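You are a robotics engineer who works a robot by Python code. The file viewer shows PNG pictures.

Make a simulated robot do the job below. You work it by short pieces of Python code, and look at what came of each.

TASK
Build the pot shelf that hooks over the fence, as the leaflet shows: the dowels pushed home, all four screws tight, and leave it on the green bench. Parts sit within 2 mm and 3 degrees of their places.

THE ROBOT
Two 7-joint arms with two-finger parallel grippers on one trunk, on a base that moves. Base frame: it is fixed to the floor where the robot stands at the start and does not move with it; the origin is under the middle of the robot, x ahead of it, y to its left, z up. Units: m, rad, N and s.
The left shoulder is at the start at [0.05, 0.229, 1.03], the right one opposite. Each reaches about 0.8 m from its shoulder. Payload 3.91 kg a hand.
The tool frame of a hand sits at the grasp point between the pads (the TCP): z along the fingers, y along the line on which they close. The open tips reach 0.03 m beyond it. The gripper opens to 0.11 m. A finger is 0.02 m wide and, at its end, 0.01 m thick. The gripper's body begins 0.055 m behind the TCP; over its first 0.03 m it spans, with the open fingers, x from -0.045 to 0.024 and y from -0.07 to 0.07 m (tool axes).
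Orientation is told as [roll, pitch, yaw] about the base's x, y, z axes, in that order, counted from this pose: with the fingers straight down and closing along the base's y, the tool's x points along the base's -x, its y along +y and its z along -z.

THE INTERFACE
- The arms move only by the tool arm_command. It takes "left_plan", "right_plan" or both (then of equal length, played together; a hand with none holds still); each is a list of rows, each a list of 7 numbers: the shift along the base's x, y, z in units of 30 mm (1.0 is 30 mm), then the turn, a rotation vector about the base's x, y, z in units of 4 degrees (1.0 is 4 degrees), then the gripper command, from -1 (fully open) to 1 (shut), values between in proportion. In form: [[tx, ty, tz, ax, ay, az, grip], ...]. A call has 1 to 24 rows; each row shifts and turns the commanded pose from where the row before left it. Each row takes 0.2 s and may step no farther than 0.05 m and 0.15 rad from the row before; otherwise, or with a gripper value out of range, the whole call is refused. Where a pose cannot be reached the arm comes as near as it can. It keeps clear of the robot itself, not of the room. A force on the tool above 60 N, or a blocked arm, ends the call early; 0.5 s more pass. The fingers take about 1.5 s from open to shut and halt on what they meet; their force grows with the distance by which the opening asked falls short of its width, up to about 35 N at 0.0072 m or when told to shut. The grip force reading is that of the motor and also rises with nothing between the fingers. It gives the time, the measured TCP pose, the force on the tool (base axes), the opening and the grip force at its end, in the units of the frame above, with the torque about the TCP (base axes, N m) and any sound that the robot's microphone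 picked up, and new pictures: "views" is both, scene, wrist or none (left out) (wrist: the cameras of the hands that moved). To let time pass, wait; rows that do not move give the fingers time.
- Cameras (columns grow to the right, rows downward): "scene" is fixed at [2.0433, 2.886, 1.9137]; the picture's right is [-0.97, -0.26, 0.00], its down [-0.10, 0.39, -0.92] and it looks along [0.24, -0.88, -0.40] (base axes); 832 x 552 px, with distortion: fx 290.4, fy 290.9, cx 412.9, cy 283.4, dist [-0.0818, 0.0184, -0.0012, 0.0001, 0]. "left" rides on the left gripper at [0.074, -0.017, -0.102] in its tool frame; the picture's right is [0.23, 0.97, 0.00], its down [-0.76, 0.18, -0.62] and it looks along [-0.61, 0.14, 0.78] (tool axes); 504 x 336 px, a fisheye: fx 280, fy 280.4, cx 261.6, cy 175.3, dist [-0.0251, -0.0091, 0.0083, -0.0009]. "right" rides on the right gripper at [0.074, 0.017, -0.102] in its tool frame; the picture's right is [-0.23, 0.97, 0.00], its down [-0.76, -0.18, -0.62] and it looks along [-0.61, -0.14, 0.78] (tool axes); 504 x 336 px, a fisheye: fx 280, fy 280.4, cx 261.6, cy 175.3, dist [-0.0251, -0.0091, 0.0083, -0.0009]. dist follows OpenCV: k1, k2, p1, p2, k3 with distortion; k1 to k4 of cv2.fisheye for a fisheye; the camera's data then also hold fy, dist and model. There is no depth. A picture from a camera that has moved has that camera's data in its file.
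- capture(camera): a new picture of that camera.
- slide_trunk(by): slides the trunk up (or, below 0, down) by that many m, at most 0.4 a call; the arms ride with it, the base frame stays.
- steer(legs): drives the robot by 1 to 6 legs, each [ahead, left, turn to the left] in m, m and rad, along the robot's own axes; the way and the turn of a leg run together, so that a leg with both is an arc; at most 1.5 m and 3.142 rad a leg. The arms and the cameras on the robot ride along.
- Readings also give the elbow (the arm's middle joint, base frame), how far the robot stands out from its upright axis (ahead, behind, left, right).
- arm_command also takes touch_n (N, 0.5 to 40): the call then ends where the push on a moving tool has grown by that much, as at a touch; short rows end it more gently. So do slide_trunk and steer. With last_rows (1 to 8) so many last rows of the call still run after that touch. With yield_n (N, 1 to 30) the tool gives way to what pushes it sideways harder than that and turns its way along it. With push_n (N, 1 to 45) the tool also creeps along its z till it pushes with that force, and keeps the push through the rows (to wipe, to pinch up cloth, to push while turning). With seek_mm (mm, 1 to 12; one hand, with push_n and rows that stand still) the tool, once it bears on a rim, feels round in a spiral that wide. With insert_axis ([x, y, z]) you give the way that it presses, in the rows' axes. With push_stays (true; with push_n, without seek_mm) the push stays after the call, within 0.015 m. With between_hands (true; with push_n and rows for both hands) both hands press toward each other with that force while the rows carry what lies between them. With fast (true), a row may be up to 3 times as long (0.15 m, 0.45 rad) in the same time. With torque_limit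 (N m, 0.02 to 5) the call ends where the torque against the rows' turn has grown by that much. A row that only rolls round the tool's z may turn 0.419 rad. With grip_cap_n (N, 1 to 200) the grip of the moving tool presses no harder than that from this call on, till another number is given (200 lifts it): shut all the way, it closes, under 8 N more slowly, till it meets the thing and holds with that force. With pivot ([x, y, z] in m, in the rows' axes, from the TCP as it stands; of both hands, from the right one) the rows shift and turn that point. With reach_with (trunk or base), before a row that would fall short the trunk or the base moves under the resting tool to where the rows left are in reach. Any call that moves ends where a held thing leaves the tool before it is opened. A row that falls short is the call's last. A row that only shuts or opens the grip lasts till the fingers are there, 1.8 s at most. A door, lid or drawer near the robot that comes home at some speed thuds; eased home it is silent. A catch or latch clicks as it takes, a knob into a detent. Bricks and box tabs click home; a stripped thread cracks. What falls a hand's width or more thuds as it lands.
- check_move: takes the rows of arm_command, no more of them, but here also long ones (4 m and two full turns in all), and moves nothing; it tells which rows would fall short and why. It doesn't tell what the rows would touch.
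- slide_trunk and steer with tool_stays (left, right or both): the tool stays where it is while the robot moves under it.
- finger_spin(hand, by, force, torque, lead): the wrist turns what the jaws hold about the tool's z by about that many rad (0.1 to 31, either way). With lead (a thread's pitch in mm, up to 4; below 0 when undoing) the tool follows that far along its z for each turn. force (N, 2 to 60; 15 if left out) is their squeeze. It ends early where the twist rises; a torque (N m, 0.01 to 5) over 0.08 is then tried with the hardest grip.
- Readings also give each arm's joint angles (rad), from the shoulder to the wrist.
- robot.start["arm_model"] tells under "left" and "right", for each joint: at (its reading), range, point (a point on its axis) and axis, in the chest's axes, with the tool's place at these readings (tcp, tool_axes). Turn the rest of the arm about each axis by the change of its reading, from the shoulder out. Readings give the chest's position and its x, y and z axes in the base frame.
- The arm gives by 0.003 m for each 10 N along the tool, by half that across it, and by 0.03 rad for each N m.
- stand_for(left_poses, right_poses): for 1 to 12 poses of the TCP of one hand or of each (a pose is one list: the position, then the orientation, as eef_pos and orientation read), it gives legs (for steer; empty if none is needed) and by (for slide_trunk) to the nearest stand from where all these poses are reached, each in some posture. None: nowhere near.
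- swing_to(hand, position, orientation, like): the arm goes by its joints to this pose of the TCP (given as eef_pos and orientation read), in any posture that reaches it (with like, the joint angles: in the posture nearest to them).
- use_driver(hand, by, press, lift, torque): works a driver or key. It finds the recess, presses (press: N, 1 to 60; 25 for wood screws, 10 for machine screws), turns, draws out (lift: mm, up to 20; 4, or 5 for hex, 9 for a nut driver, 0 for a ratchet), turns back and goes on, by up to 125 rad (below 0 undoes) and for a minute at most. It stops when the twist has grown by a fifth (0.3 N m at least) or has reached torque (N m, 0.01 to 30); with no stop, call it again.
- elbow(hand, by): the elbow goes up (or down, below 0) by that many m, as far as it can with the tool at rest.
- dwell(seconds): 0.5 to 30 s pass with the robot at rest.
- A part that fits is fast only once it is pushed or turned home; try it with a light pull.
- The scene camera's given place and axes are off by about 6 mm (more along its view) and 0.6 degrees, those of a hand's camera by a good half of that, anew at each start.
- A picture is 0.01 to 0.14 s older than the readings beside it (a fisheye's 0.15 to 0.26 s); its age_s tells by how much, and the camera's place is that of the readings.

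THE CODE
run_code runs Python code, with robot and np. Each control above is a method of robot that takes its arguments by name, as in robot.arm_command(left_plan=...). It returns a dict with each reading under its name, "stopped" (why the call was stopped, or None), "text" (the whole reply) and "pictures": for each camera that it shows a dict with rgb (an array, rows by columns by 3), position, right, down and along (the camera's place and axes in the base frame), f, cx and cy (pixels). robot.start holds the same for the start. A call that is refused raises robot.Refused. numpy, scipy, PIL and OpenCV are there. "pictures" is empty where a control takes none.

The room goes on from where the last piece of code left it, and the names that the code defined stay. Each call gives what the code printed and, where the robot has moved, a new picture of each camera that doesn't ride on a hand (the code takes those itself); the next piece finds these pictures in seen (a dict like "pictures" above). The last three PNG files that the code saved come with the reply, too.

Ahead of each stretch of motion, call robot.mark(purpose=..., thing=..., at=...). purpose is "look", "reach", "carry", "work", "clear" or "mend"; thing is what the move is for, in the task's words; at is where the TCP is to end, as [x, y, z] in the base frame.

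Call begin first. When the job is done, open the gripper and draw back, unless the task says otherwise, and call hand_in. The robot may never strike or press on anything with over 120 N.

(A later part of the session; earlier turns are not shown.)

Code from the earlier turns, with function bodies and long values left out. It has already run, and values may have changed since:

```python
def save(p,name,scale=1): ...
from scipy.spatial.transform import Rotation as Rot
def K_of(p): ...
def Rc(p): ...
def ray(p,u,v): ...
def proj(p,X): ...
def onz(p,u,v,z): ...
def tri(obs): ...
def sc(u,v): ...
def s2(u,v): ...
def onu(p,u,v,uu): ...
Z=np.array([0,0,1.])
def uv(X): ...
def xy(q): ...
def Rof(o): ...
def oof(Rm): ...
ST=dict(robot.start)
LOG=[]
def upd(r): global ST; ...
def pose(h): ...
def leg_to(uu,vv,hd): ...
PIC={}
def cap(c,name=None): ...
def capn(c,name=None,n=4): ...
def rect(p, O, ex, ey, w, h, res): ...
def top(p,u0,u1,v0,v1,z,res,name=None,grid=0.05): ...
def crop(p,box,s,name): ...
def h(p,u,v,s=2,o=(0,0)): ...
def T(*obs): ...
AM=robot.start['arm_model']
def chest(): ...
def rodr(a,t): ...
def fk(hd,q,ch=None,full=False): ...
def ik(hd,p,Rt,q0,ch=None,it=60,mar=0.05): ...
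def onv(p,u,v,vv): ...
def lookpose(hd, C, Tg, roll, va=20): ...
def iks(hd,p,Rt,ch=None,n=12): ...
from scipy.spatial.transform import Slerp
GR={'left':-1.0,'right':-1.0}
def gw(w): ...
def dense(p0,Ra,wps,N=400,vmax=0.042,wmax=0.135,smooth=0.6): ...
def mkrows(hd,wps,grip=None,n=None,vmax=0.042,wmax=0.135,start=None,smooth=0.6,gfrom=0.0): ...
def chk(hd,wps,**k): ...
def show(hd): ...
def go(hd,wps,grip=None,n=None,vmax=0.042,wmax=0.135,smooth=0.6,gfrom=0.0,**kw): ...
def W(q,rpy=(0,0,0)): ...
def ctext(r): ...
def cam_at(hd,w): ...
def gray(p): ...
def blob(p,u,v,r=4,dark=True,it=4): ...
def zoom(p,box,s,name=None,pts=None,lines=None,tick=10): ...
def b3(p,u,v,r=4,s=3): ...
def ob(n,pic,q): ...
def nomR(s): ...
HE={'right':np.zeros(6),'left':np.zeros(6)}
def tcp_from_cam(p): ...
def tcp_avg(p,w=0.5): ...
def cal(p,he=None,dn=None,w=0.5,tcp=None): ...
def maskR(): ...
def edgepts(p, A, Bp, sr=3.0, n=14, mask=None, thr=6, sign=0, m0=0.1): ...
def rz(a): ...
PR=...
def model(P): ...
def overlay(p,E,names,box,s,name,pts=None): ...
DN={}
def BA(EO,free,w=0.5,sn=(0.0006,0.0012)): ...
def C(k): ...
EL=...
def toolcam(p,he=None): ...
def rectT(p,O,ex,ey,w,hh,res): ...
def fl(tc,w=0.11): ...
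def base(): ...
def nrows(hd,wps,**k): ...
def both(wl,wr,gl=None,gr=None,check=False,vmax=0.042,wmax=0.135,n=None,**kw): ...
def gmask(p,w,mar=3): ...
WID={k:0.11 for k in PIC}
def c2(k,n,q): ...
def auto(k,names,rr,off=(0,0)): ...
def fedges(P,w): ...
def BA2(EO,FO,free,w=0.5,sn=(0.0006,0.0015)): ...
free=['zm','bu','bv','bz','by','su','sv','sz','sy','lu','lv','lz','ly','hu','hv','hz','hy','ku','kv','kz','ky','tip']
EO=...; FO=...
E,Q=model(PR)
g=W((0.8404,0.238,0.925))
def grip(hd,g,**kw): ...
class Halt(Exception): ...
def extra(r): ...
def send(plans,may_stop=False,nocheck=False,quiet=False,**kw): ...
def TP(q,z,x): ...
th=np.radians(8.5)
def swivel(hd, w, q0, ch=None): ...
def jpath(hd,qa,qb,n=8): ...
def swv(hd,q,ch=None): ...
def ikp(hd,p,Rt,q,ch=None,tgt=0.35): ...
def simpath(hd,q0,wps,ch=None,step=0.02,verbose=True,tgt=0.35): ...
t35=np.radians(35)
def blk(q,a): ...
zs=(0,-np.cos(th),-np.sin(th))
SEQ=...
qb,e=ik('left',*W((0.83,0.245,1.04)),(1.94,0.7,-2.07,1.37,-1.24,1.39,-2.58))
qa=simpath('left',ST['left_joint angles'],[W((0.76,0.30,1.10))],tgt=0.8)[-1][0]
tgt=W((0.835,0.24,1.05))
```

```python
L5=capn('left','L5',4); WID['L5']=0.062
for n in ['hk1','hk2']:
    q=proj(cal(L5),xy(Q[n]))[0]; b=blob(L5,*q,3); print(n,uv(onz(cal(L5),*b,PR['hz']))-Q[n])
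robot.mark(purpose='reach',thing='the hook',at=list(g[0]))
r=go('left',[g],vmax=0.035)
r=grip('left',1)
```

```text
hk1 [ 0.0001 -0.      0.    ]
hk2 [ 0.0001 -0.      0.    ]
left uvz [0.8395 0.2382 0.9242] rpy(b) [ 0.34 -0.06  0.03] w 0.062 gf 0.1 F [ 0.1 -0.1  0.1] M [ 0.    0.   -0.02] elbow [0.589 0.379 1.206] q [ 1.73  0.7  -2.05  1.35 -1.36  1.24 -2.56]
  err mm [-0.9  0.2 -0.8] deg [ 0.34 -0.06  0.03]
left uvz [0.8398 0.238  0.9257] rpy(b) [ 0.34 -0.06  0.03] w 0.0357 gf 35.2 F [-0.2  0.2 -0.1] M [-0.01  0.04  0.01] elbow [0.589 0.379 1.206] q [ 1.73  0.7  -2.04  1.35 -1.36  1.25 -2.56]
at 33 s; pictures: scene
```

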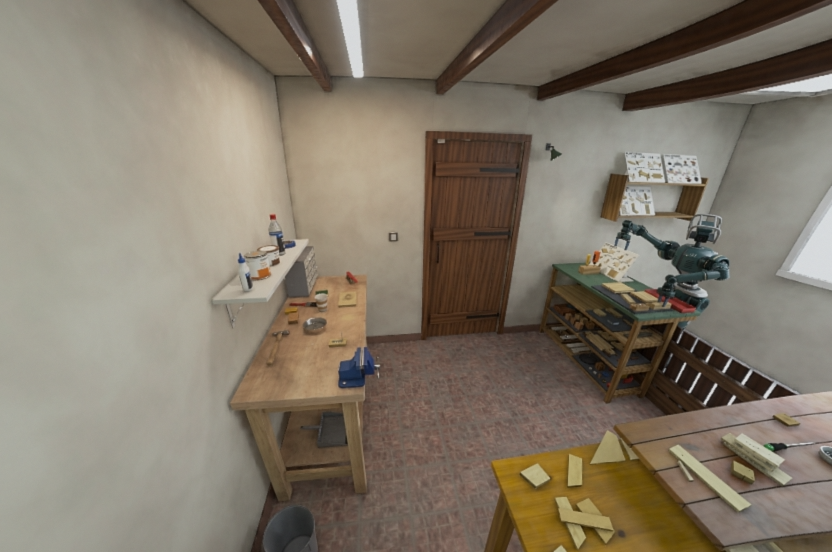

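```python
def mf(hd,r=None):
    r=r or ST; return uv(r.get(hd+'_mean force',r[hd+'_wrist_force']))
def nudge(hd,d,step=0.004,grip=None,**kw):
    d=xy(d); n=int(np.ceil(np.linalg.norm(d)/step-1e-6)); g=GR[hd] if grip is None else grip
    return send({hd:[[*map(float,d/n/0.03),0,0,0,g]]*n},**kw)
robot.mark(purpose='carry',thing='the hook',at=list(xy([0.63,-0.145,0.92])))
r=go('left',[W((0.84,0.238,0.985)),W((0.80,0.17,0.995),(0,0,12)),W((0.64,-0.13,0.99),(0,0,86)),W((0.63,-0.145,0.94),(0,0,90))])
L6=capn('left','L6',4); save(L6,'a.png',2)
```

```text
left uvz [ 0.6289 -0.1456  0.9391] rpy(b) [ 0.    0.23 90.04] w 0.0355 gf 35.4 F [ 0.   0.5 -2.9] M [-0.02  0.02 -0.03] elbow [0.63  0.119 1.276] q [ 1.93 -0.18 -2.04  1.66 -1.21  1.03  0.08]
  err mm [-1.1 -0.6 -0.9] deg [-0.23 -0.    0.04]
at 36 s; pictures: scene, a.png
```

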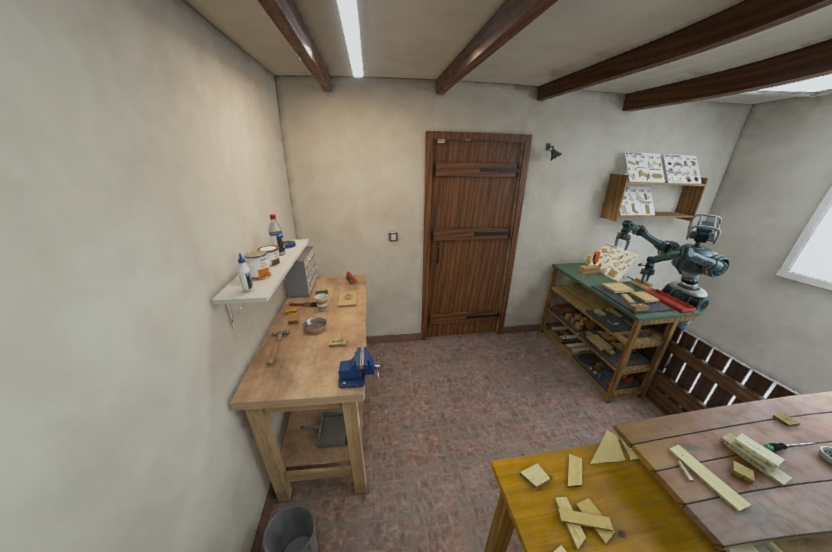

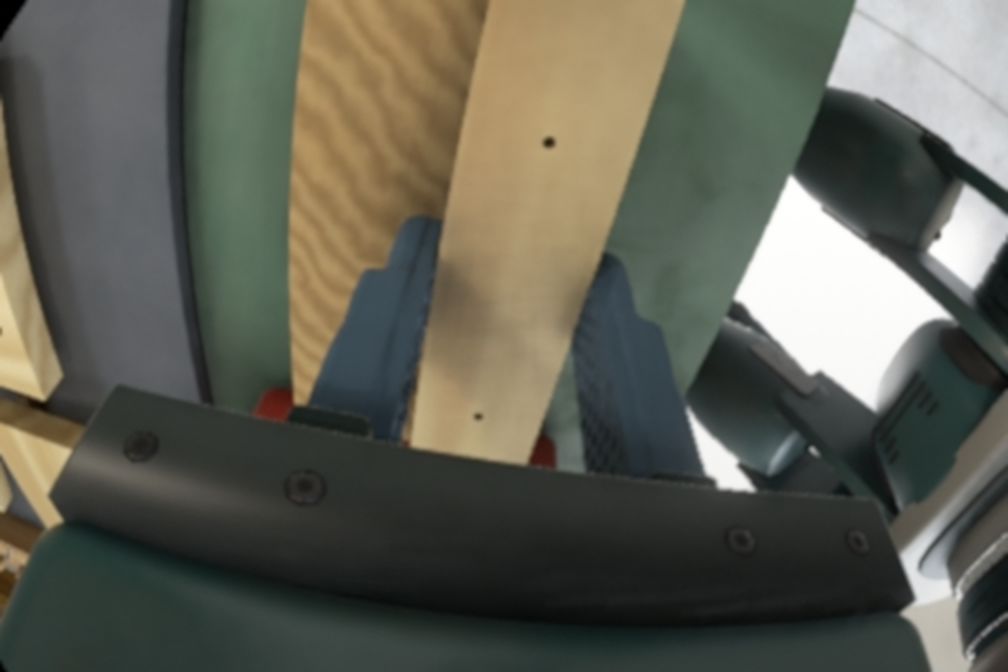

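```python
r=nudge('left',[0,0,-0.03],step=0.003,touch_n=3,may_stop=True)
print(r['text'][:200])
```

```text
NOTE: stopped in row 10 (left hand): the force on the tool changed by as much as was asked; the commanded pose now lies on the row's line, as far along as the tool got ["stopped in row 10 (left hand): the force on the tool changed by as much as was asked; the commanded pose now lies on the row's line, as far along as the tool got"]
left uvz [ 0.6279 -0.1454  0.9144] rpy(b) [ 0.    0.17 89.93] w 0.0355 gf 34.9 F [ 0.   0.9 -1.2] M [-0.   -0.01  0.01] elbow [0.635 0.112 1.258] q [ 1.88 -0.21 -2.08  1.64 -1.25  1.    0.09]
time_s: 38.9
left_eef_pos: [0.6348, 0.1115, 0.9144]
left_orientation: [0.0, 0.003, 1.971]
left_wrist_force: [-0.3, 0.8, -1.2]
left_moment: [0.0, -0.01, 0.01]
left_width: 0.0355
left_finger_force: 34.9
at 39 s; pictures: scene
```

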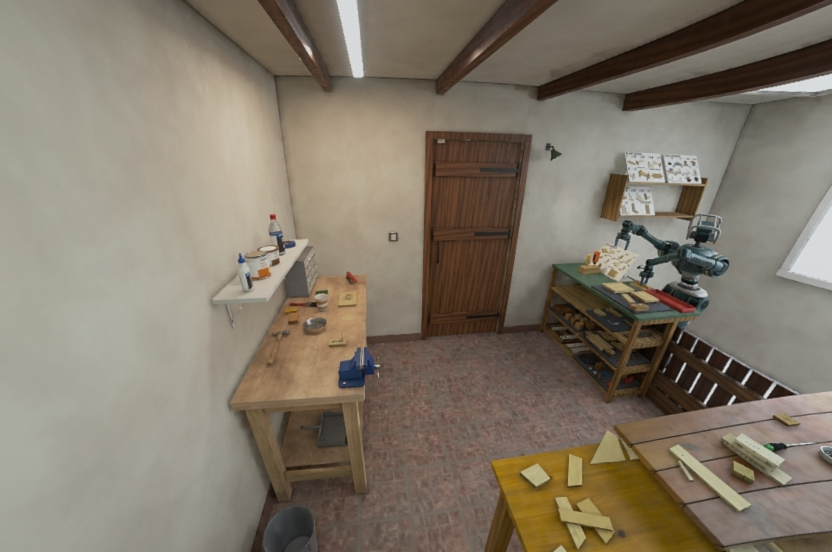

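```python
def opn(hd,w,rows=None):
    return send({hd:[[0,0,0,0,0,0,gw(w)]]},quiet=True)
ZB=0.865; ZM=0.8752
HOOK0=uv(pose('left')[0])
robot.mark(purpose='clear',thing='the hook',at=list(xy([0.63,-0.145,0.98])))
opn('left',0.05)
gb=blk((1.02,0.2266,0.907),0.5); pre=(gb[0]-0.07*gb[1][:,2],gb[1])
robot.mark(purpose='reach',thing='the block of screws and dowels',at=list(gb[0]))
r=go('left',[W((0.63,-0.145,0.975),(0,0,90)),W((0.76,0.0,1.02),(0,-5,125)),pre],grip=gw(0.08),gfrom=0.2)
L7=capn('left','L7',4); WID['L7']=0.08
overlay(cal(L7),E,[n for n in E if n[0] in 'kl'],(0,0,504,240),3,'a.png')
```

```text
left uvz [0.981  0.2266 0.9638] rpy(b) [   0.11   34.66 -179.65] w 0.0795 gf 0.0 F [-1.8  0.7 -0.3] M [-0.03  0.   -0.01] elbow [0.615 0.339 1.22 ] q [ 1.78  0.55 -2.18  1.16 -1.61  0.7   0.74]
  err mm [ 1.2  0.3 -0.5] deg [-0.1   0.34 -0.21]
at 43 s; pictures: scene, a.png
```

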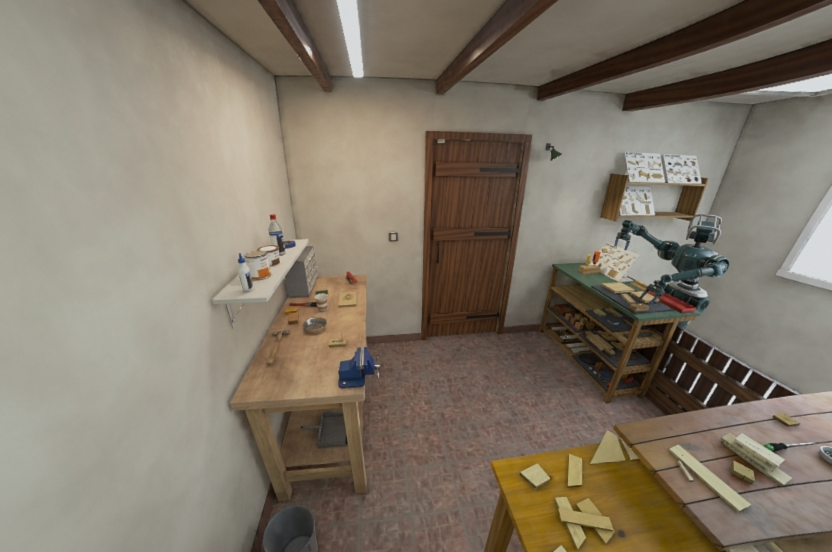

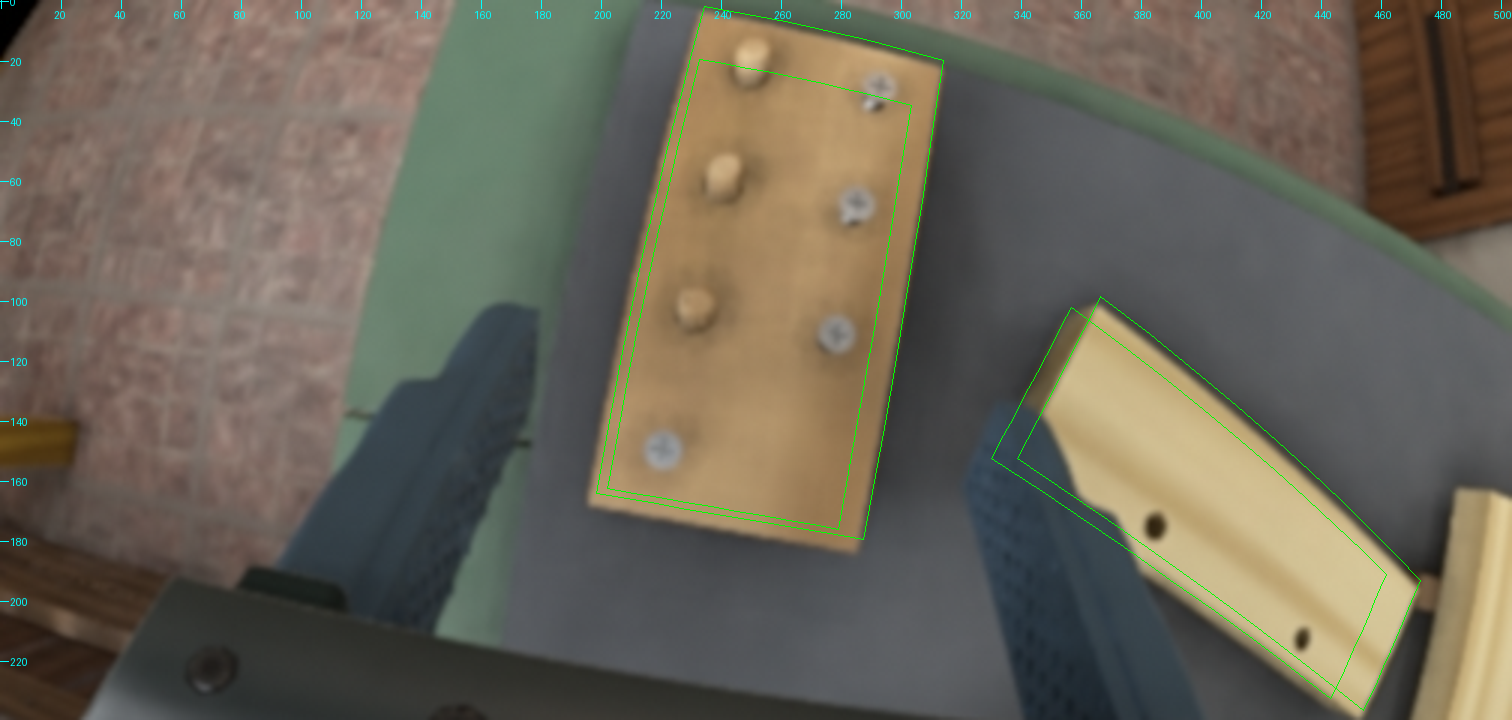

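```python
gb=blk((1.019,0.2268,0.907),0.5)
r=go('left',[gb],vmax=0.03)
r=grip('left',1)
robot.mark(purpose='carry',thing='the block of screws and dowels',at=list(xy([0.655,0.07,0.905])))
r=nudge('left',[0,0,0.012],step=0.004,touch_n=7,may_stop=True)
```

```text
left uvz [1.0174 0.2285 0.9071] rpy(b) [  -0.06   35.12 -179.19] w 0.0795 gf 0.0 F [ 0.2  0.  -0.6] M [-0.   -0.03  0.02] elbow [0.636 0.298 1.168] q [ 1.57  0.4  -2.1   0.81 -1.51  0.64  0.55]
  err mm [-1.6  1.7  0.1] deg [ 0.05 -0.12  0.34]
left uvz [1.0174 0.2284 0.9072] rpy(b) [  -0.17   35.12 -179.19] w 0.0593 gf 34.9 F [-0.3  0.3 -0.6] M [-0.04 -0.01 -0.01] elbow [0.636 0.298 1.168] q [ 1.57  0.4  -2.1   0.81 -1.52  0.64  0.55]
left uvz [1.0187 0.2274 0.9197] rpy(b) [  -0.34   35.01 -179.3 ] w 0.0593 gf 34.9 F [ 0.4 -0.6 -1.5] M [ 0.04  0.01 -0.02] elbow [0.634 0.302 1.174] q [ 1.6   0.41 -2.1   0.82 -1.51  0.66  0.55]
at 48 s; pictures: scene
```

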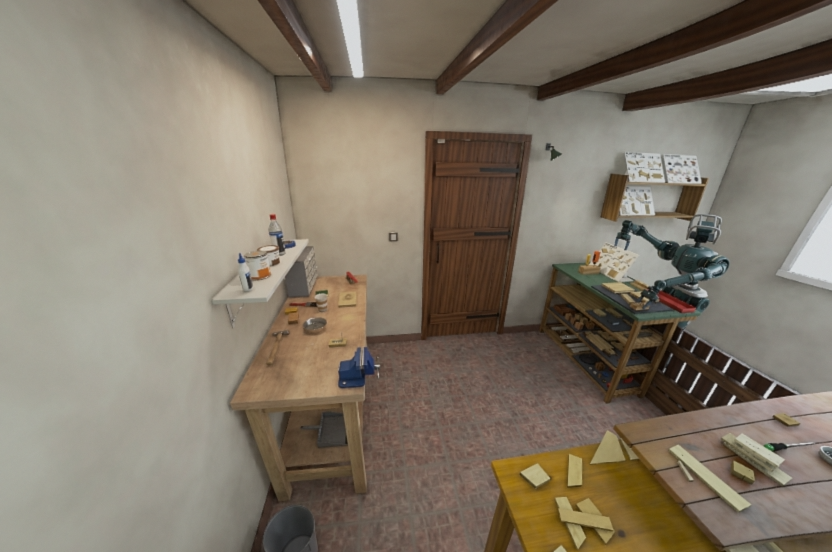

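```python
print('tray rim',T(h(C('L2'),187,247,3),h(C('R1'),505,70,6,(180,55))) , [uv(onz(*h(C('L2'),u,v,3),0.895)) for u,v in [(182,62),(724,90),(682,309),(185,247)]])
print('tray floor',[uv(onz(*h(C('L2'),u,v,3),0.868)) for u,v in [(207,62),(700,105),(668,285),(207,233)]])
print('R4',[uv(onz(*h(C('R4'),u,v,3),0.895)) for u,v in [(62,82),(358,20)]])
```

```text
tray rim (array([ 0.7213, -0.0349,  0.8976]), [0.0007, 0.0007]) [array([ 0.589 , -0.0372,  0.895 ]), array([0.5821, 0.3191, 0.895 ]), array([0.7187, 0.3212, 0.895 ]), array([ 0.7219, -0.039 ,  0.895 ])]
tray floor [array([ 0.5946, -0.0353,  0.868 ]), array([0.5982, 0.3065, 0.868 ]), array([0.7163, 0.3088, 0.868 ]), array([ 0.7219, -0.0375,  0.868 ])]
R4 [array([ 0.5836, -0.0381,  0.895 ]), array([ 0.731 , -0.0375,  0.895 ])]
at 48 s; pictures: none, as the robot has not moved
```

```python
r=go('left',[blk((1.0,0.227,0.965),0),blk((0.85,0.16,0.975),-40),blk((0.665,0.078,0.965),-87),blk((0.655,0.072,0.918),-90)])
r=nudge('left',[0,0,-0.024],step=0.003,touch_n=2.5,may_stop=True)
L8=capn('left','L8',4); save(L8,'a.png',2)
```

```text
left uvz [0.6538 0.0724 0.9166] rpy(b) [ 0.17 35.12 89.82] w 0.0593 gf 34.5 F [ 0.2  0.2 -1.4] M [0.03 0.02 0.03] elbow [0.537 0.431 1.194] q [ 1.7   0.94 -2.1   2.14 -1.38  0.62 -0.6 ]
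  err mm [-1.2  0.4 -1.4] deg [-0.12  0.14 -0.28]
NOTE: stopped in row 8 (left hand): the force on the tool changed by as much as was asked; the commanded pose now lies on the row's line, as far along as the tool got ["stopped in row 8 (left hand): the force on the tool changed by as much as was asked; the commanded pose now lies on the row's line, as far along as the tool got"]
left uvz [0.6548 0.0716 0.8999] rpy(b) [-0.06 35.18 89.82] w 0.0593 gf 35.0 F [-0.3 -0.1  0.1] M [-0.03 -0.03  0.01] elbow [0.541 0.43  1.183] q [ 1.66  0.93 -2.11  2.12 -1.42  0.59 -0.61]
at 53 s; pictures: scene, a.png
```

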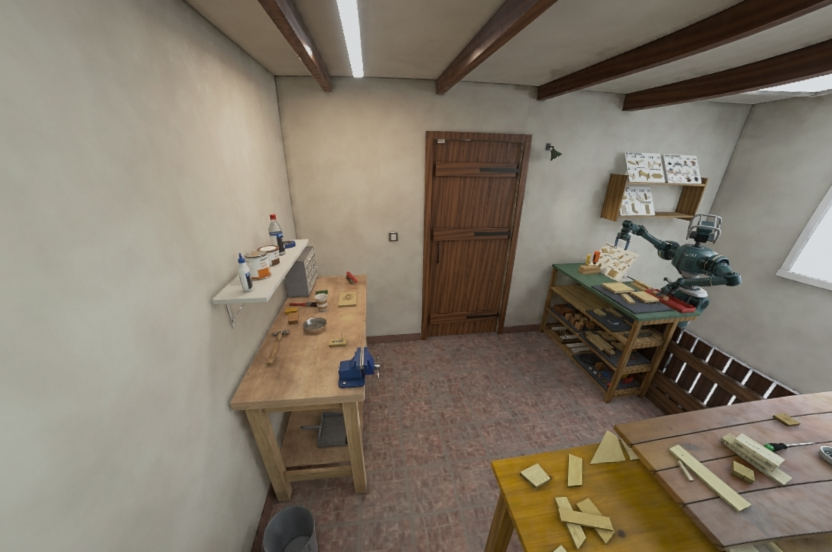

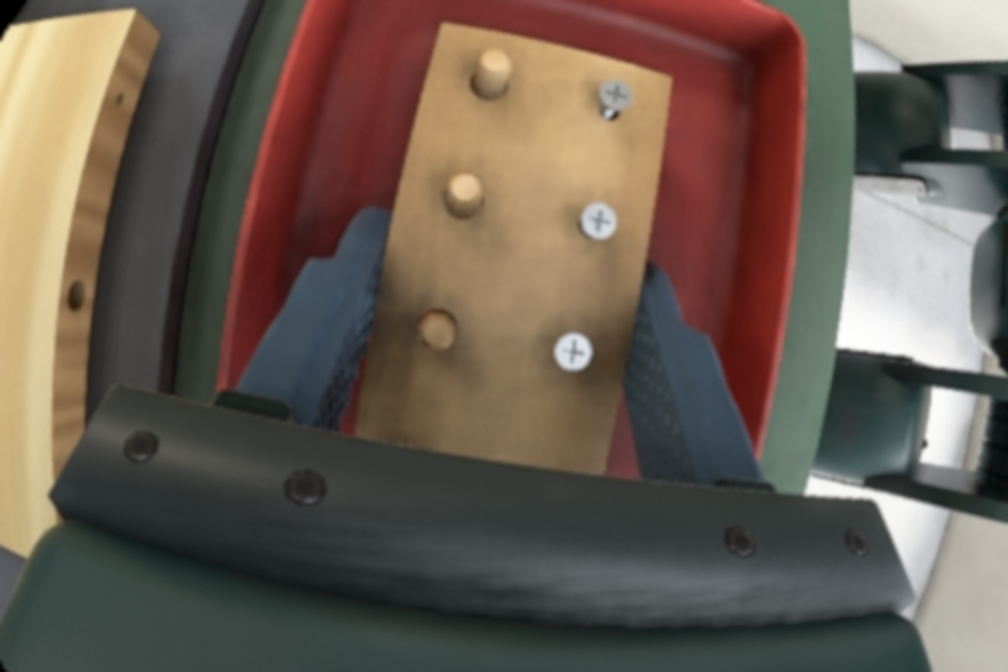

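```python
print('sticks shelf',[uv(onz(*h(C('L3'),u,v,3),0.8867)) for u,v in [(530,62),(528,92),(503,325),(502,360)]])
print('sticks back',[uv(onz(*h(C('R5'),u,v,3),0.8867)) for u,v in [(628,37),(622,65),(578,287),(576,307)]],[uv(onz(*h(C('R7'),u,v,3),0.8867)) for u,v in [(960,130),(962,150),(988,323),(991,343)]])
LEAF=np.array([[0.6165+0.1355*s,v,1.127-0.26*s] for s in np.linspace(0,1,15) for v in np.linspace(-0.29,-0.73,24)])
def segd(Pn,a,b):
    t=np.clip((Pn-a)@(b-a)/((b-a)@(b-a)),0,1); return np.linalg.norm(Pn-(a+t[:,None]*(b-a)),axis=1).min()
def leafd(q,ch=None):
    p,Rt,pts,_=fk('right',q,ch,True); s,e,w,t=[uv(a) for a in (pts[1],pts[3],pts[5],p)]
    return [round(float(segd(LEAF,a,b)),3) for a,b in [(s,e),(e,w),(w,t)]]
for dz in [0,0.04,0.08]:
    cp,cR=chest(); ch=(cp+[0,0,dz],cR)
    for tg in [0.15,0.4]:
        o=simpath('right',ik('right',*pose('right'),ST['right_joint angles'],ch)[0],[W((0.843,-0.0115,1.0)),W((0.843,-0.0115,0.92)),W((0.67,0.015,1.0)),W((0.67,0.015,0.925)),W((0.8,-0.145,1.06))],ch,verbose=False,tgt=tg)
        print(dz,tg,[leafd(a[0],ch)[:2] for a in o],[round(a[0][6],2) for a in o])
```

```text
sticks shelf [array([0.7977, 0.1679, 0.8867]), array([0.8059, 0.1685, 0.8867]), array([0.8744, 0.1679, 0.8867]), array([0.8859, 0.1682, 0.8867])]
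sticks back [array([ 0.8667, -0.0179,  0.8867]), array([ 0.8783, -0.0178,  0.8867]), array([ 0.9861, -0.0179,  0.8867]), array([ 0.9978, -0.0173,  0.8867])] [array([ 0.8676, -0.209 ,  0.8867]), array([ 0.879 , -0.2097,  0.8867]), array([ 0.985 , -0.2091,  0.8867]), array([ 0.9984, -0.2087,  0.8867])]
0 0.15 [[0.082, 0.095], [0.058, 0.071], [0.084, 0.097], [0.051, 0.065], [0.111, 0.116]] [np.float64(-2.18), np.float64(-2.19), np.float64(-1.56), np.float64(-1.55), np.float64(-2.13)]
0 0.4 [[0.107, 0.121], [0.08, 0.093], [0.128, 0.143], [0.097, 0.11], [0.15, 0.157]] [np.float64(-2.21), np.float64(-2.21), np.float64(-1.6), np.float64(-1.56), np.float64(-2.18)]
0.04 0.15 [[0.103, 0.112], [0.077, 0.084], [0.106, 0.115], [0.072, 0.08], [0.132, 0.136]] [np.float64(-2.18), np.float64(-2.21), np.float64(-1.55), np.float64(-1.55), np.float64(-2.12)]
0.04 0.4 [[0.128, 0.14], [0.099, 0.108], [0.15, 0.162], [0.118, 0.127], [0.172, 0.174]] [np.float64(-2.21), np.float64(-2.23), np.float64(-1.58), np.float64(-1.55), np.float64(-2.16)]
0.08 0.15 [[0.124, 0.129], [0.098, 0.101], [0.128, 0.133], [0.093, 0.096], [0.154, 0.155]] [np.float64(-2.19), np.float64(-2.25), np.float64(-1.55), np.float64(-1.56), np.float64(-2.11)]
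0.08 0.4 [[0.15, 0.158], [0.119, 0.124], [0.172, 0.179], [0.138, 0.142], [0.193, 0.188]] [np.float64(-2.21), np.float64(-2.26), np.float64(-1.56), np.float64(-1.55), np.float64(-2.14)]
at 53 s; pictures: none, as the robot has not moved
```

```python
BLK0=(1.0315,0.2266); 
robot.mark(purpose='clear',thing='the block of screws and dowels',at=list(xy([0.655,0.072,0.945])))
opn('left',0.07)
r=upd(robot.slide_trunk(by=0.045)); print(r['stopped'],extra(r)); base()
th=np.radians(9.5); zs=(0,-np.cos(th),-np.sin(th))
wl=[TP((0.74,0.15,1.03),(0.05,-.75,-.66),(1,0,0.3)),TP((0.81,0.19,1.04),(0,-1,-.25),(0,0,-1)),TP((0.841,0.197,0.985),zs,(-1,0,0))]
wr=[W((0.843,-0.0125,1.0))]
o=simpath('left',ST['left_joint angles'],wl+[TP((0.841,0.197,0.944),zs,(-1,0,0))])
n=max(nrows('left',wl),nrows('right',wr)); print(n)
print(robot.check_move(left_plan=mkrows('left',wl+[TP((0.841,0.197,0.944),zs,(-1,0,0)),TP((0.841,0.12,0.944),zs,(-1,0,0))],-1,24),right_plan=mkrows('right',wr,1,24))['text'])
```

```text
None []
base uv [ 0.2982 -0.0413] hd 0.38 chest z 1.2192 t 55.3
   [0.74 0.15 1.03] q [ 1.92  1.06 -2.22  1.83 -0.58  0.77 -0.05] err 0.0001 elbow [0.5  0.45 1.26]
   [0.81 0.19 1.04] q [ 1.54  0.94 -1.98  1.25  0.    1.22  1.21] err 0.0001 elbow [0.54 0.43 1.2 ]
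   [0.84 0.2  0.98] q [ 1.31  0.76 -1.85  0.87  0.05  1.41  2.68] err 0.0002 elbow [0.57 0.39 1.15]
   [0.84 0.2  0.94] q [ 1.2   0.67 -1.8   0.71  0.03  1.47  2.63] err 0.0 elbow [0.58 0.37 1.12]
37
every row is in reach
at 55 s; pictures: scene
```

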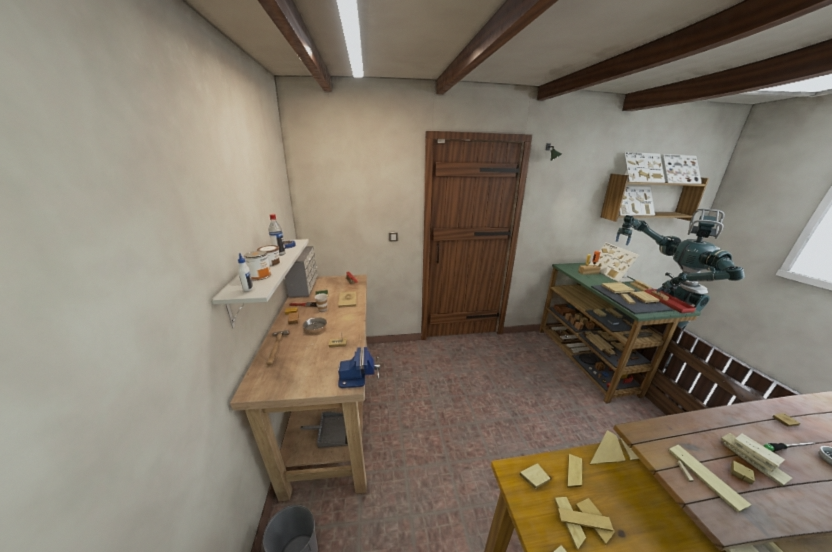

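```python
p,Rm=pose('left'); wl=[(p-0.03*Rm[:,2],Rm)]+wl
robot.mark(purpose='reach',thing='the shelf board',at=list(xy([0.841,0.12,0.944])))
r=both(wl,wr,-1,1,wmax=0.146)
print(leafd(ST['right_joint angles']),np.degrees(swv('right',ST['right_joint angles'])))
L9=capn('left','L9',4); WID['L9']=0.11; R8=capn('right','R8',4); WID['R8']=0.0
overlay(cal(L9),E,[n for n in E if n[0] in 's'],(0,0,504,240),3,'a.png')
overlay(cal(R8),E,[n for n in E if n[0] in 'sbl'],(0,0,504,240),3,'b.png')
```

```text
left uvz [0.8406 0.198  0.9875] rpy(b) [-80.62   0.11   0.03] w 0.1096 gf 0.0 F [ 0.1  0.3 -0.2] M [0.05 0.01 0.01] elbow [0.583 0.382 1.178] q [ 1.42  0.71 -2.16  0.86  0.3   1.44  2.58]
right uvz [ 0.844  -0.0158  1.0014] rpy(b) [-0.23  0.11  0.09] w 0.0 gf 27.5 F [-0.1 -0.4  0.1] M [0.   0.01 0.  ] elbow [ 0.652 -0.24   1.254] q [ 1.7  -0.03 -1.95  0.97 -1.24  1.34 -2.21]
  err left [-0.4  1.   2.5] [-0.12  0.11  0.03]
  err right [ 1.  -3.3  1.4] [-0.23  0.11  0.09]
[0.131, 0.142, 0.31] 22.664246708361905
at 63 s; pictures: scene, a.png, b.png
```

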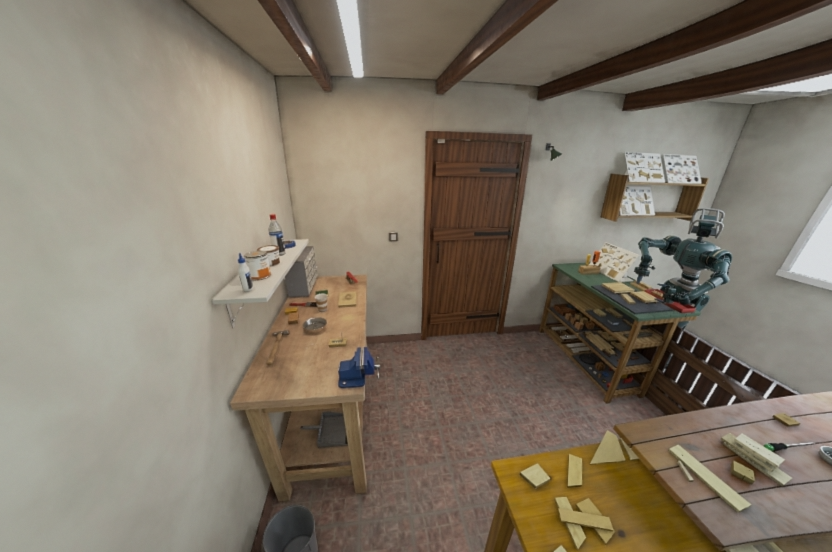

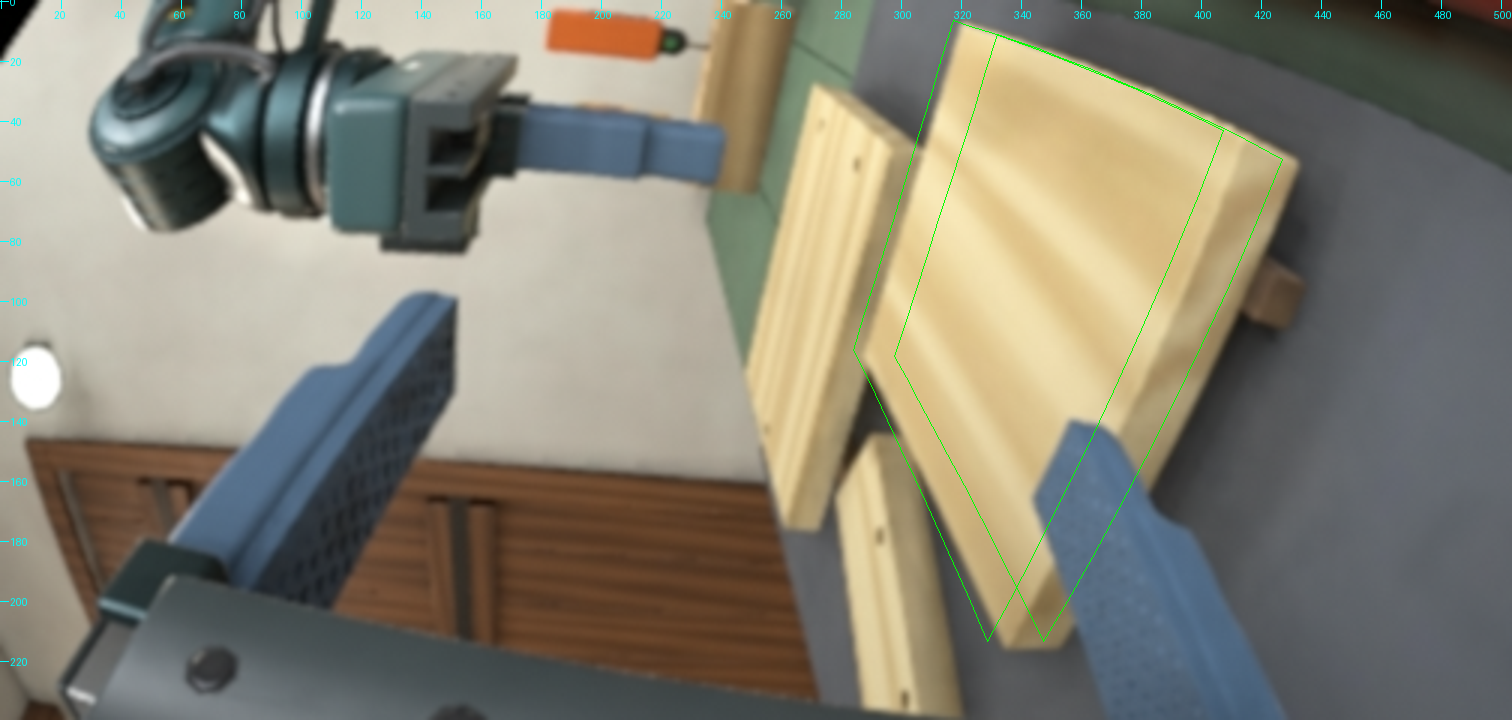

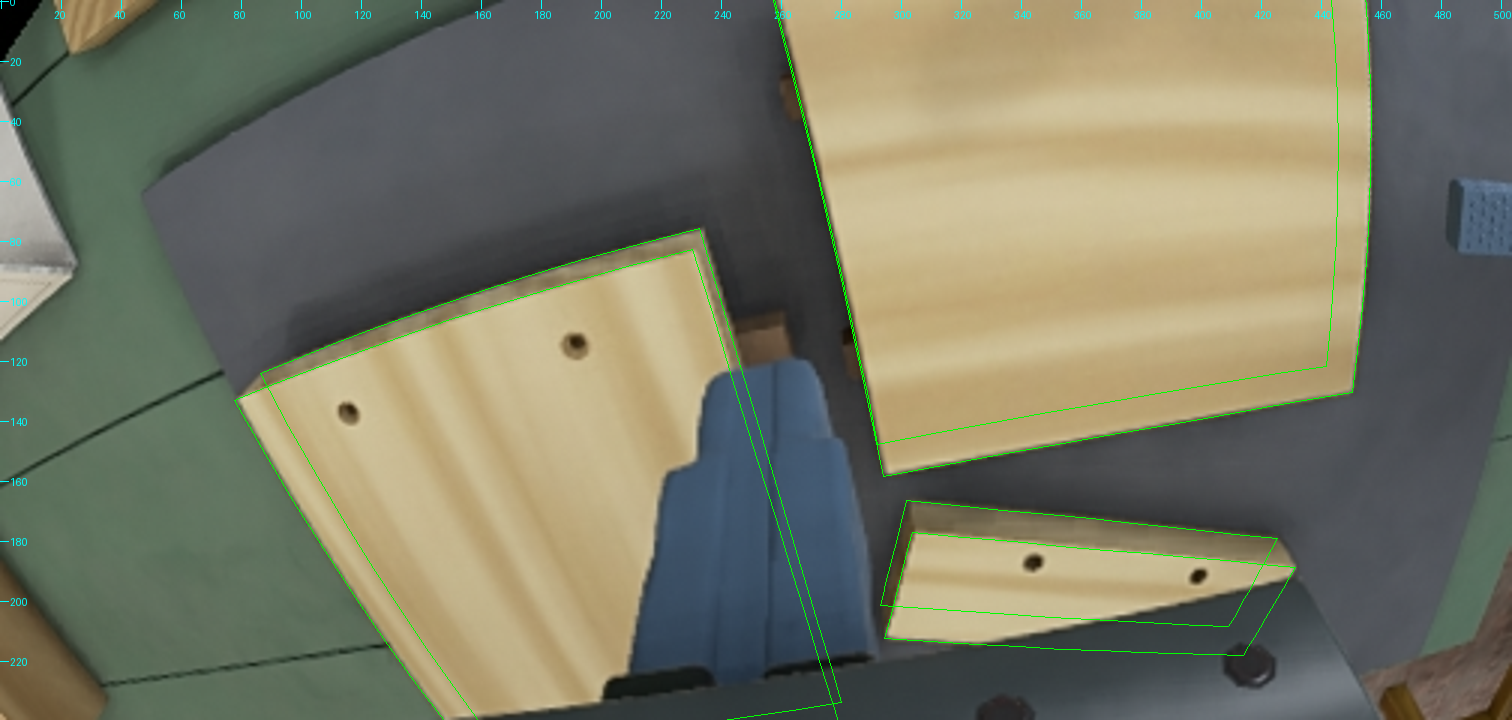

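```python
for k,p in PIC.items():
    if 'tcp' in p and 'q' not in p:
        for l in LOG:
            if np.allclose(l.get(p['cam']+'_eef_pos',[9,9,9]),p['tcp'][0],atol=1e-6): p['q']=l[p['cam']+'_joint angles']; p['ch']=(np.array(l['chest position']),np.array(l['chest axes']).T)
ob('lip2','L7',b3(L7,1155,526,5.5));ob('lip1','L7',b3(L7,1302,638,4.5))
ob('bk_t1','L9',b3(L9,857,164,3));ob('lip1','L9',b3(L9,880,537,3.5));ob('lip2','L9',b3(L9,905,699,3.5))
auto('R8',['bk_t1','bk_t2','lip1','lip2'],[5.5,5,4.5,4])
ob('hk1','L5',blob(L5,*proj(cal(L5),xy(Q['hk1']))[0],3));ob('hk2','L5',blob(L5,*proj(cal(L5),xy(Q['hk2']))[0],3))
EL['R6']=[n for n in EL['R6'] if n!='bTl']; EL['R7']=[n for n in EL['R7'] if n!='bTn']
EL.update({'L7':['kTn','kTf','kTl','kTr','lTf','lTr'],'L9':['sTn','sTr','sTf','sTl','sBl'],'R8':['bTn','bBn','bTr','sTf','sTl','sTr','lTn','lBn','lTf']})
c,D,sd,sh=BA2(EO,FO,free)
for it,sr in enumerate([2.5,1.5]):
    E,Q=model(PR); EO=[];FO=[]
    for k,ns in EL.items():
        mk=gmask(PIC[k],WID[k])
        for n in ns:
            pts=edgepts(C(k),*E[n],sr=sr,n=6,mask=mk,thr=3)
            if len(pts)>=2: EO.append((k,n,pts))
    for k in ['R4','R5','L3','L9']:
        for n,e in fedges(PR,WID[k]).items():
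            if n[:2]=='te': continue
            pts=edgepts(toolcam(PIC[k]),*e,sr=sr+0.5,n=5,thr=2.5,m0=0.2)
            if len(pts)>=2: FO.append((k,n,pts))
    c,D,sd,sh=BA2(EO,FO,free,sn=(0.0007,0.002))
print(c,HE,sh,{k:v for k,v in D.items() if np.abs(v[:2]).max()>0.6}); print({k:(round(float(PR[k]),4),round(float(sd[k]),4)) for k in free})
for k in DN:
    p=PIC[k]; t,Rt=tcp_avg(p); t=t+DN[k][:3]; Rt=Rot.from_rotvec(DN[k][3:]).as_matrix()@Rt
    f=lambda a:np.r_[(a[0]-t)*1000,Rot.from_matrix(a[1]@Rt.T).as_rotvec()*1000].round(1)
    print(k,'cam',f(tcp_from_cam(p)),'tcp',f(p['tcp']),'fk',f(fk(p['cam'],p['q'],p['ch'])) if 'q' in p else '')
```

```text
R8 bk_t1 [ 1.1404 -0.4836]
R8 bk_t2 [ 1.0481 -0.6248]
R8 lip1 [ 0.7603 -0.4179]
R8 lip2 [ 0.3114 -0.2376]
86.01272419134335 {'right': array([ 0.0001,  0.0026, -0.002 , -0.0048,  0.0055, -0.0005]), 'left': array([-0.0033,  0.0047,  0.0042, -0.0025,  0.0021,  0.0048])} [0.0002 0.0002 0.0007 0.0011 0.0014 0.0015 0.0003 0.0002 0.0007 0.0014
 0.002  0.0017] {'hk2R1': array([ 0.7, -0.1]), 'matcR2': array([-0.9, -0.1]), 'oxR1': array([-1.3,  1.1]), 'kTlR5': (np.float64(-0.5), np.float64(0.65), 3), 'sBlL9': (np.float64(-1.22), np.float64(0.11), 3), 'tp-1L3': (np.float64(-0.74), np.float64(0.14), 5), 'bk1L3': (np.float64(1.08), np.float64(0.06), 5), 'in-1L9': (np.float64(0.99), np.float64(0.13), 5), 'tp1L9': (np.float64(-0.7), np.float64(0.12), 5)}
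{'zm': (0.8715, 0.0007), 'bu': (0.9332, 0.0004), 'bv': (-0.1128, 0.0003), 'bz': (0.9011, 0.0006), 'by': (0.006, 0.0018), 'su': (0.8424, 0.0004), 'sv': (0.0816, 0.0003), 'sz': (0.9012, 0.0006), 'sy': (0.0049, 0.0029), 'lu': (0.9956, 0.0004), 'lv': (0.0749, 0.0004), 'lz': (0.8893, 0.0006), 'ly': (-0.3376, 0.0025), 'hu': (0.8405, 0.0004), 'hv': (0.2386, 0.0003), 'hz': (0.9114, 0.0007), 'hy': (-0.0008, 0.0029), 'ku': (1.0316, 0.0005), 'kv': (0.2269, 0.0004), 'kz': (0.9018, 0.0007), 'ky': (0.005, 0.0051), 'tip': (0.0279, 0.0006)}
R1 cam [ 0.9 -0.2 -0.3  2.1 -2.1 -1.3] tcp [ 1.   0.8 -0.8 -0.  -0.2 -0.6] fk [ 0.2  0.2 -1.2  1.6 -1.  -3.3]
R2 cam [-0.2 -0.1  0.8 -1.2 -1.3 -1.3] tcp [ 0.7 -0.1 -0.6  0.1  0.2  1.2] fk [-1.1  0.5 -0.3  1.6 -0.2 -0.9]
R3 cam [-0.1 -1.7  0.1  0.2 -0.6 -0.4] tcp [-0.3  0.5  1.7 -0.6  0.7 -0.5] fk [-0.4 -0.1  1.9  0.1  0.5  0.6]
R4 cam [-0.4  0.5  0.3  0.9  1.3  6.4] tcp [-0.4  0.4 -0.1  1.8 -0.6  8.1] fk [ 1.   1.9 -0.4  1.5  0.3  5.9]
R5 cam [-0.  -0.3 -0.3  0.7 -0.  -4.4] tcp [ 1.1 -0.6  1.1 -0.2 -0.5 -2.6] fk [-0.3  0.3  2.6  1.  -2.2 -3.5]
L2 cam [-0.   0.5 -1.1 -0.3  3.1 -1.3] tcp [-0.5 -0.2  0.4  2.4  1.   0.8] fk [-0.2 -0.7  0.4  1.2  1.3  1.6]
L3 cam [-0.5  0.8 -0.1  0.6 -1.  -1.3] tcp [ 0.3 -0.8  0.3 -1.   0.3 -0.4] fk [ 0.5 -1.1  1.9  0.  -0.8 -2.7]
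R6 cam [ 1.1  0.9 -0.2  0.9 -1.6  0.5] tcp [-0.1  1.7 -0.7 -0.7  0.7  1.2] fk [-0.1 -0.  -0.4 -0.3  0.2  0.4]
R7 cam [ 0.4 -1.4  0.   0.9 -0.3 -0.5] tcp [-0.1 -0.7  0.1 -1.9  0.8  1.7] fk [ 0.3 -1.3  1.   1.   0.9 -0. ]
L5 cam [-0.6  0.3 -0.5  1.5 -0.6 -0.3] tcp [ 0.8 -0.2  0.3 -1.4  0.6  0.2] fk [ 0.5  0.   0.7 -1.6  0.9  0.1]
L7 cam [-1.6 -0.1  0.6  0.6 -0.1 -2. ] tcp [-0.3 -0.3  0.9  0.1  0.  -2.2] fk [-3.7  0.3  1.   1.5  1.   0. ]
L9 cam [ 0.2 -0.2 -1.2 -0.4  2.9  4.1] tcp [-0.7  0.   0.4 -1.   2.8  1.9] fk [ 0.3 -0.3  0.2 -0.7  2.   1.3]
R8 cam [-1.2  1.2 -0.7  0.2 -0.6 -2. ] tcp [ 0.7 -0.4 -0.2  0.2 -0.7 -0.4] fk [-0.6  0.1 -0.9  0.9  0.1 -0.4]
at 63 s; pictures: none, as the robot has not moved
```

```python
ZM=0.8715; ZB=0.861; TIP=0.028
def rawpose(h_): return np.array(ST[h_+'_eef_pos']),Rof(ST[h_+'_orientation'])
def fuse(hd,p):
    a=[rawpose(hd),tcp_from_cam(p),fk(hd,ST[hd+'_joint angles'])]; wt=np.array([.41,.41,.18]); wr_=np.array([.35,.35,.3])
    return sum(w*x[0] for w,x in zip(wt,a)),Rot.from_matrix([x[1] for x in a]).mean(weights=wr_).as_matrix()
_PC={}
def pose(hd):
    key=(hd,len(LOG))
    if key not in _PC:
        p=dict(robot.capture(camera=hd)['pictures'][hd]); p['cam']=hd; _PC[key]=fuse(hd,p)
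    return _PC[key]
def capn(c,name=None,n=4):
    ps=[robot.capture(camera=c)['pictures'][c] for i in range(n)]
    p=dict(ps[-1]); p['rgb']=np.clip(np.mean([q['rgb'].astype(float) for q in ps],0)+.5,0,255).astype(np.uint8); p['cam']=c
    if c!='scene': p['tcp']=rawpose(c); p['fused']=pose(c); p['w']=ST[c+'_width']; p['q']=ST[c+'_joint angles']; p['ch']=chest()
    if name: PIC[name]=p; WID[name]=p.get('w')
    return p
_ta=tcp_avg
def tcp_avg(p,w=0.5): return p['fused'] if 'fused' in p else _ta(p,w)
def send_note(): pass
r=both([TP((0.841,0.195,0.949),zs,(-1,0,0))],[W((0.843,-0.0115,0.917))],vmax=0.025)
print(leafd(ST['right_joint angles']))
r=nudge('left',[0,0,-0.014],step=0.002,touch_n=2.5,may_stop=True)
L10=capn('left','L10',4); R9=capn('right','R9',4)
overlay(cal(L10),E,[n for n in E if n[0] in 's'],(150,0,450,240),4,'a.png')
overlay(cal(R9),E,[n for n in E if n[0] in 's'],(0,0,504,240),3,'b.png')
```

```text
left uvz [0.8405 0.1944 0.9495] rpy(b) [-80.47  -0.09   0.09] w 0.1096 gf 0.1 F [ 0.5 -0.  -0.3] M [0.04 0.02 0.01] elbow [0.592 0.364 1.15 ] q [ 1.32  0.64 -2.14  0.73  0.31  1.48  2.53]
right uvz [ 0.8429 -0.0105  0.9155] rpy(b) [0.26 0.05 0.11] w 0.0 gf 26.9 F [ 0.6  0.4 -0.1] M [ 0.    0.   -0.01] elbow [ 0.652 -0.224  1.203] q [ 1.53 -0.08 -2.    0.87 -1.31  1.22 -2.23]
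  err left [-0.5 -0.6  0.5] [ 0.03 -0.09  0.09]
  err right [-0.1  1.  -1.5] [0.26 0.05 0.11]
[0.099, 0.107, 0.297]
NOTE: stopped in row 7 (left hand): the force on the tool changed by as much as was asked; the commanded pose now lies on the row's line, as far along as the tool got ["stopped in row 7 (left hand): the force on the tool changed by as much as was asked; the commanded pose now lies on the row's line, as far along as the tool got"]
left uvz [0.8418 0.1944 0.9408] rpy(b) [-80.54  -0.01   0.06] w 0.1095 gf 0.0 F [ 0.5 -0.4  1.5] M [-0.02 -0.01  0.04] elbow [0.594 0.359 1.143] q [ 1.29  0.61 -2.13  0.67  0.31  1.5   2.52]
at 67 s; pictures: scene, a.png, b.png
```

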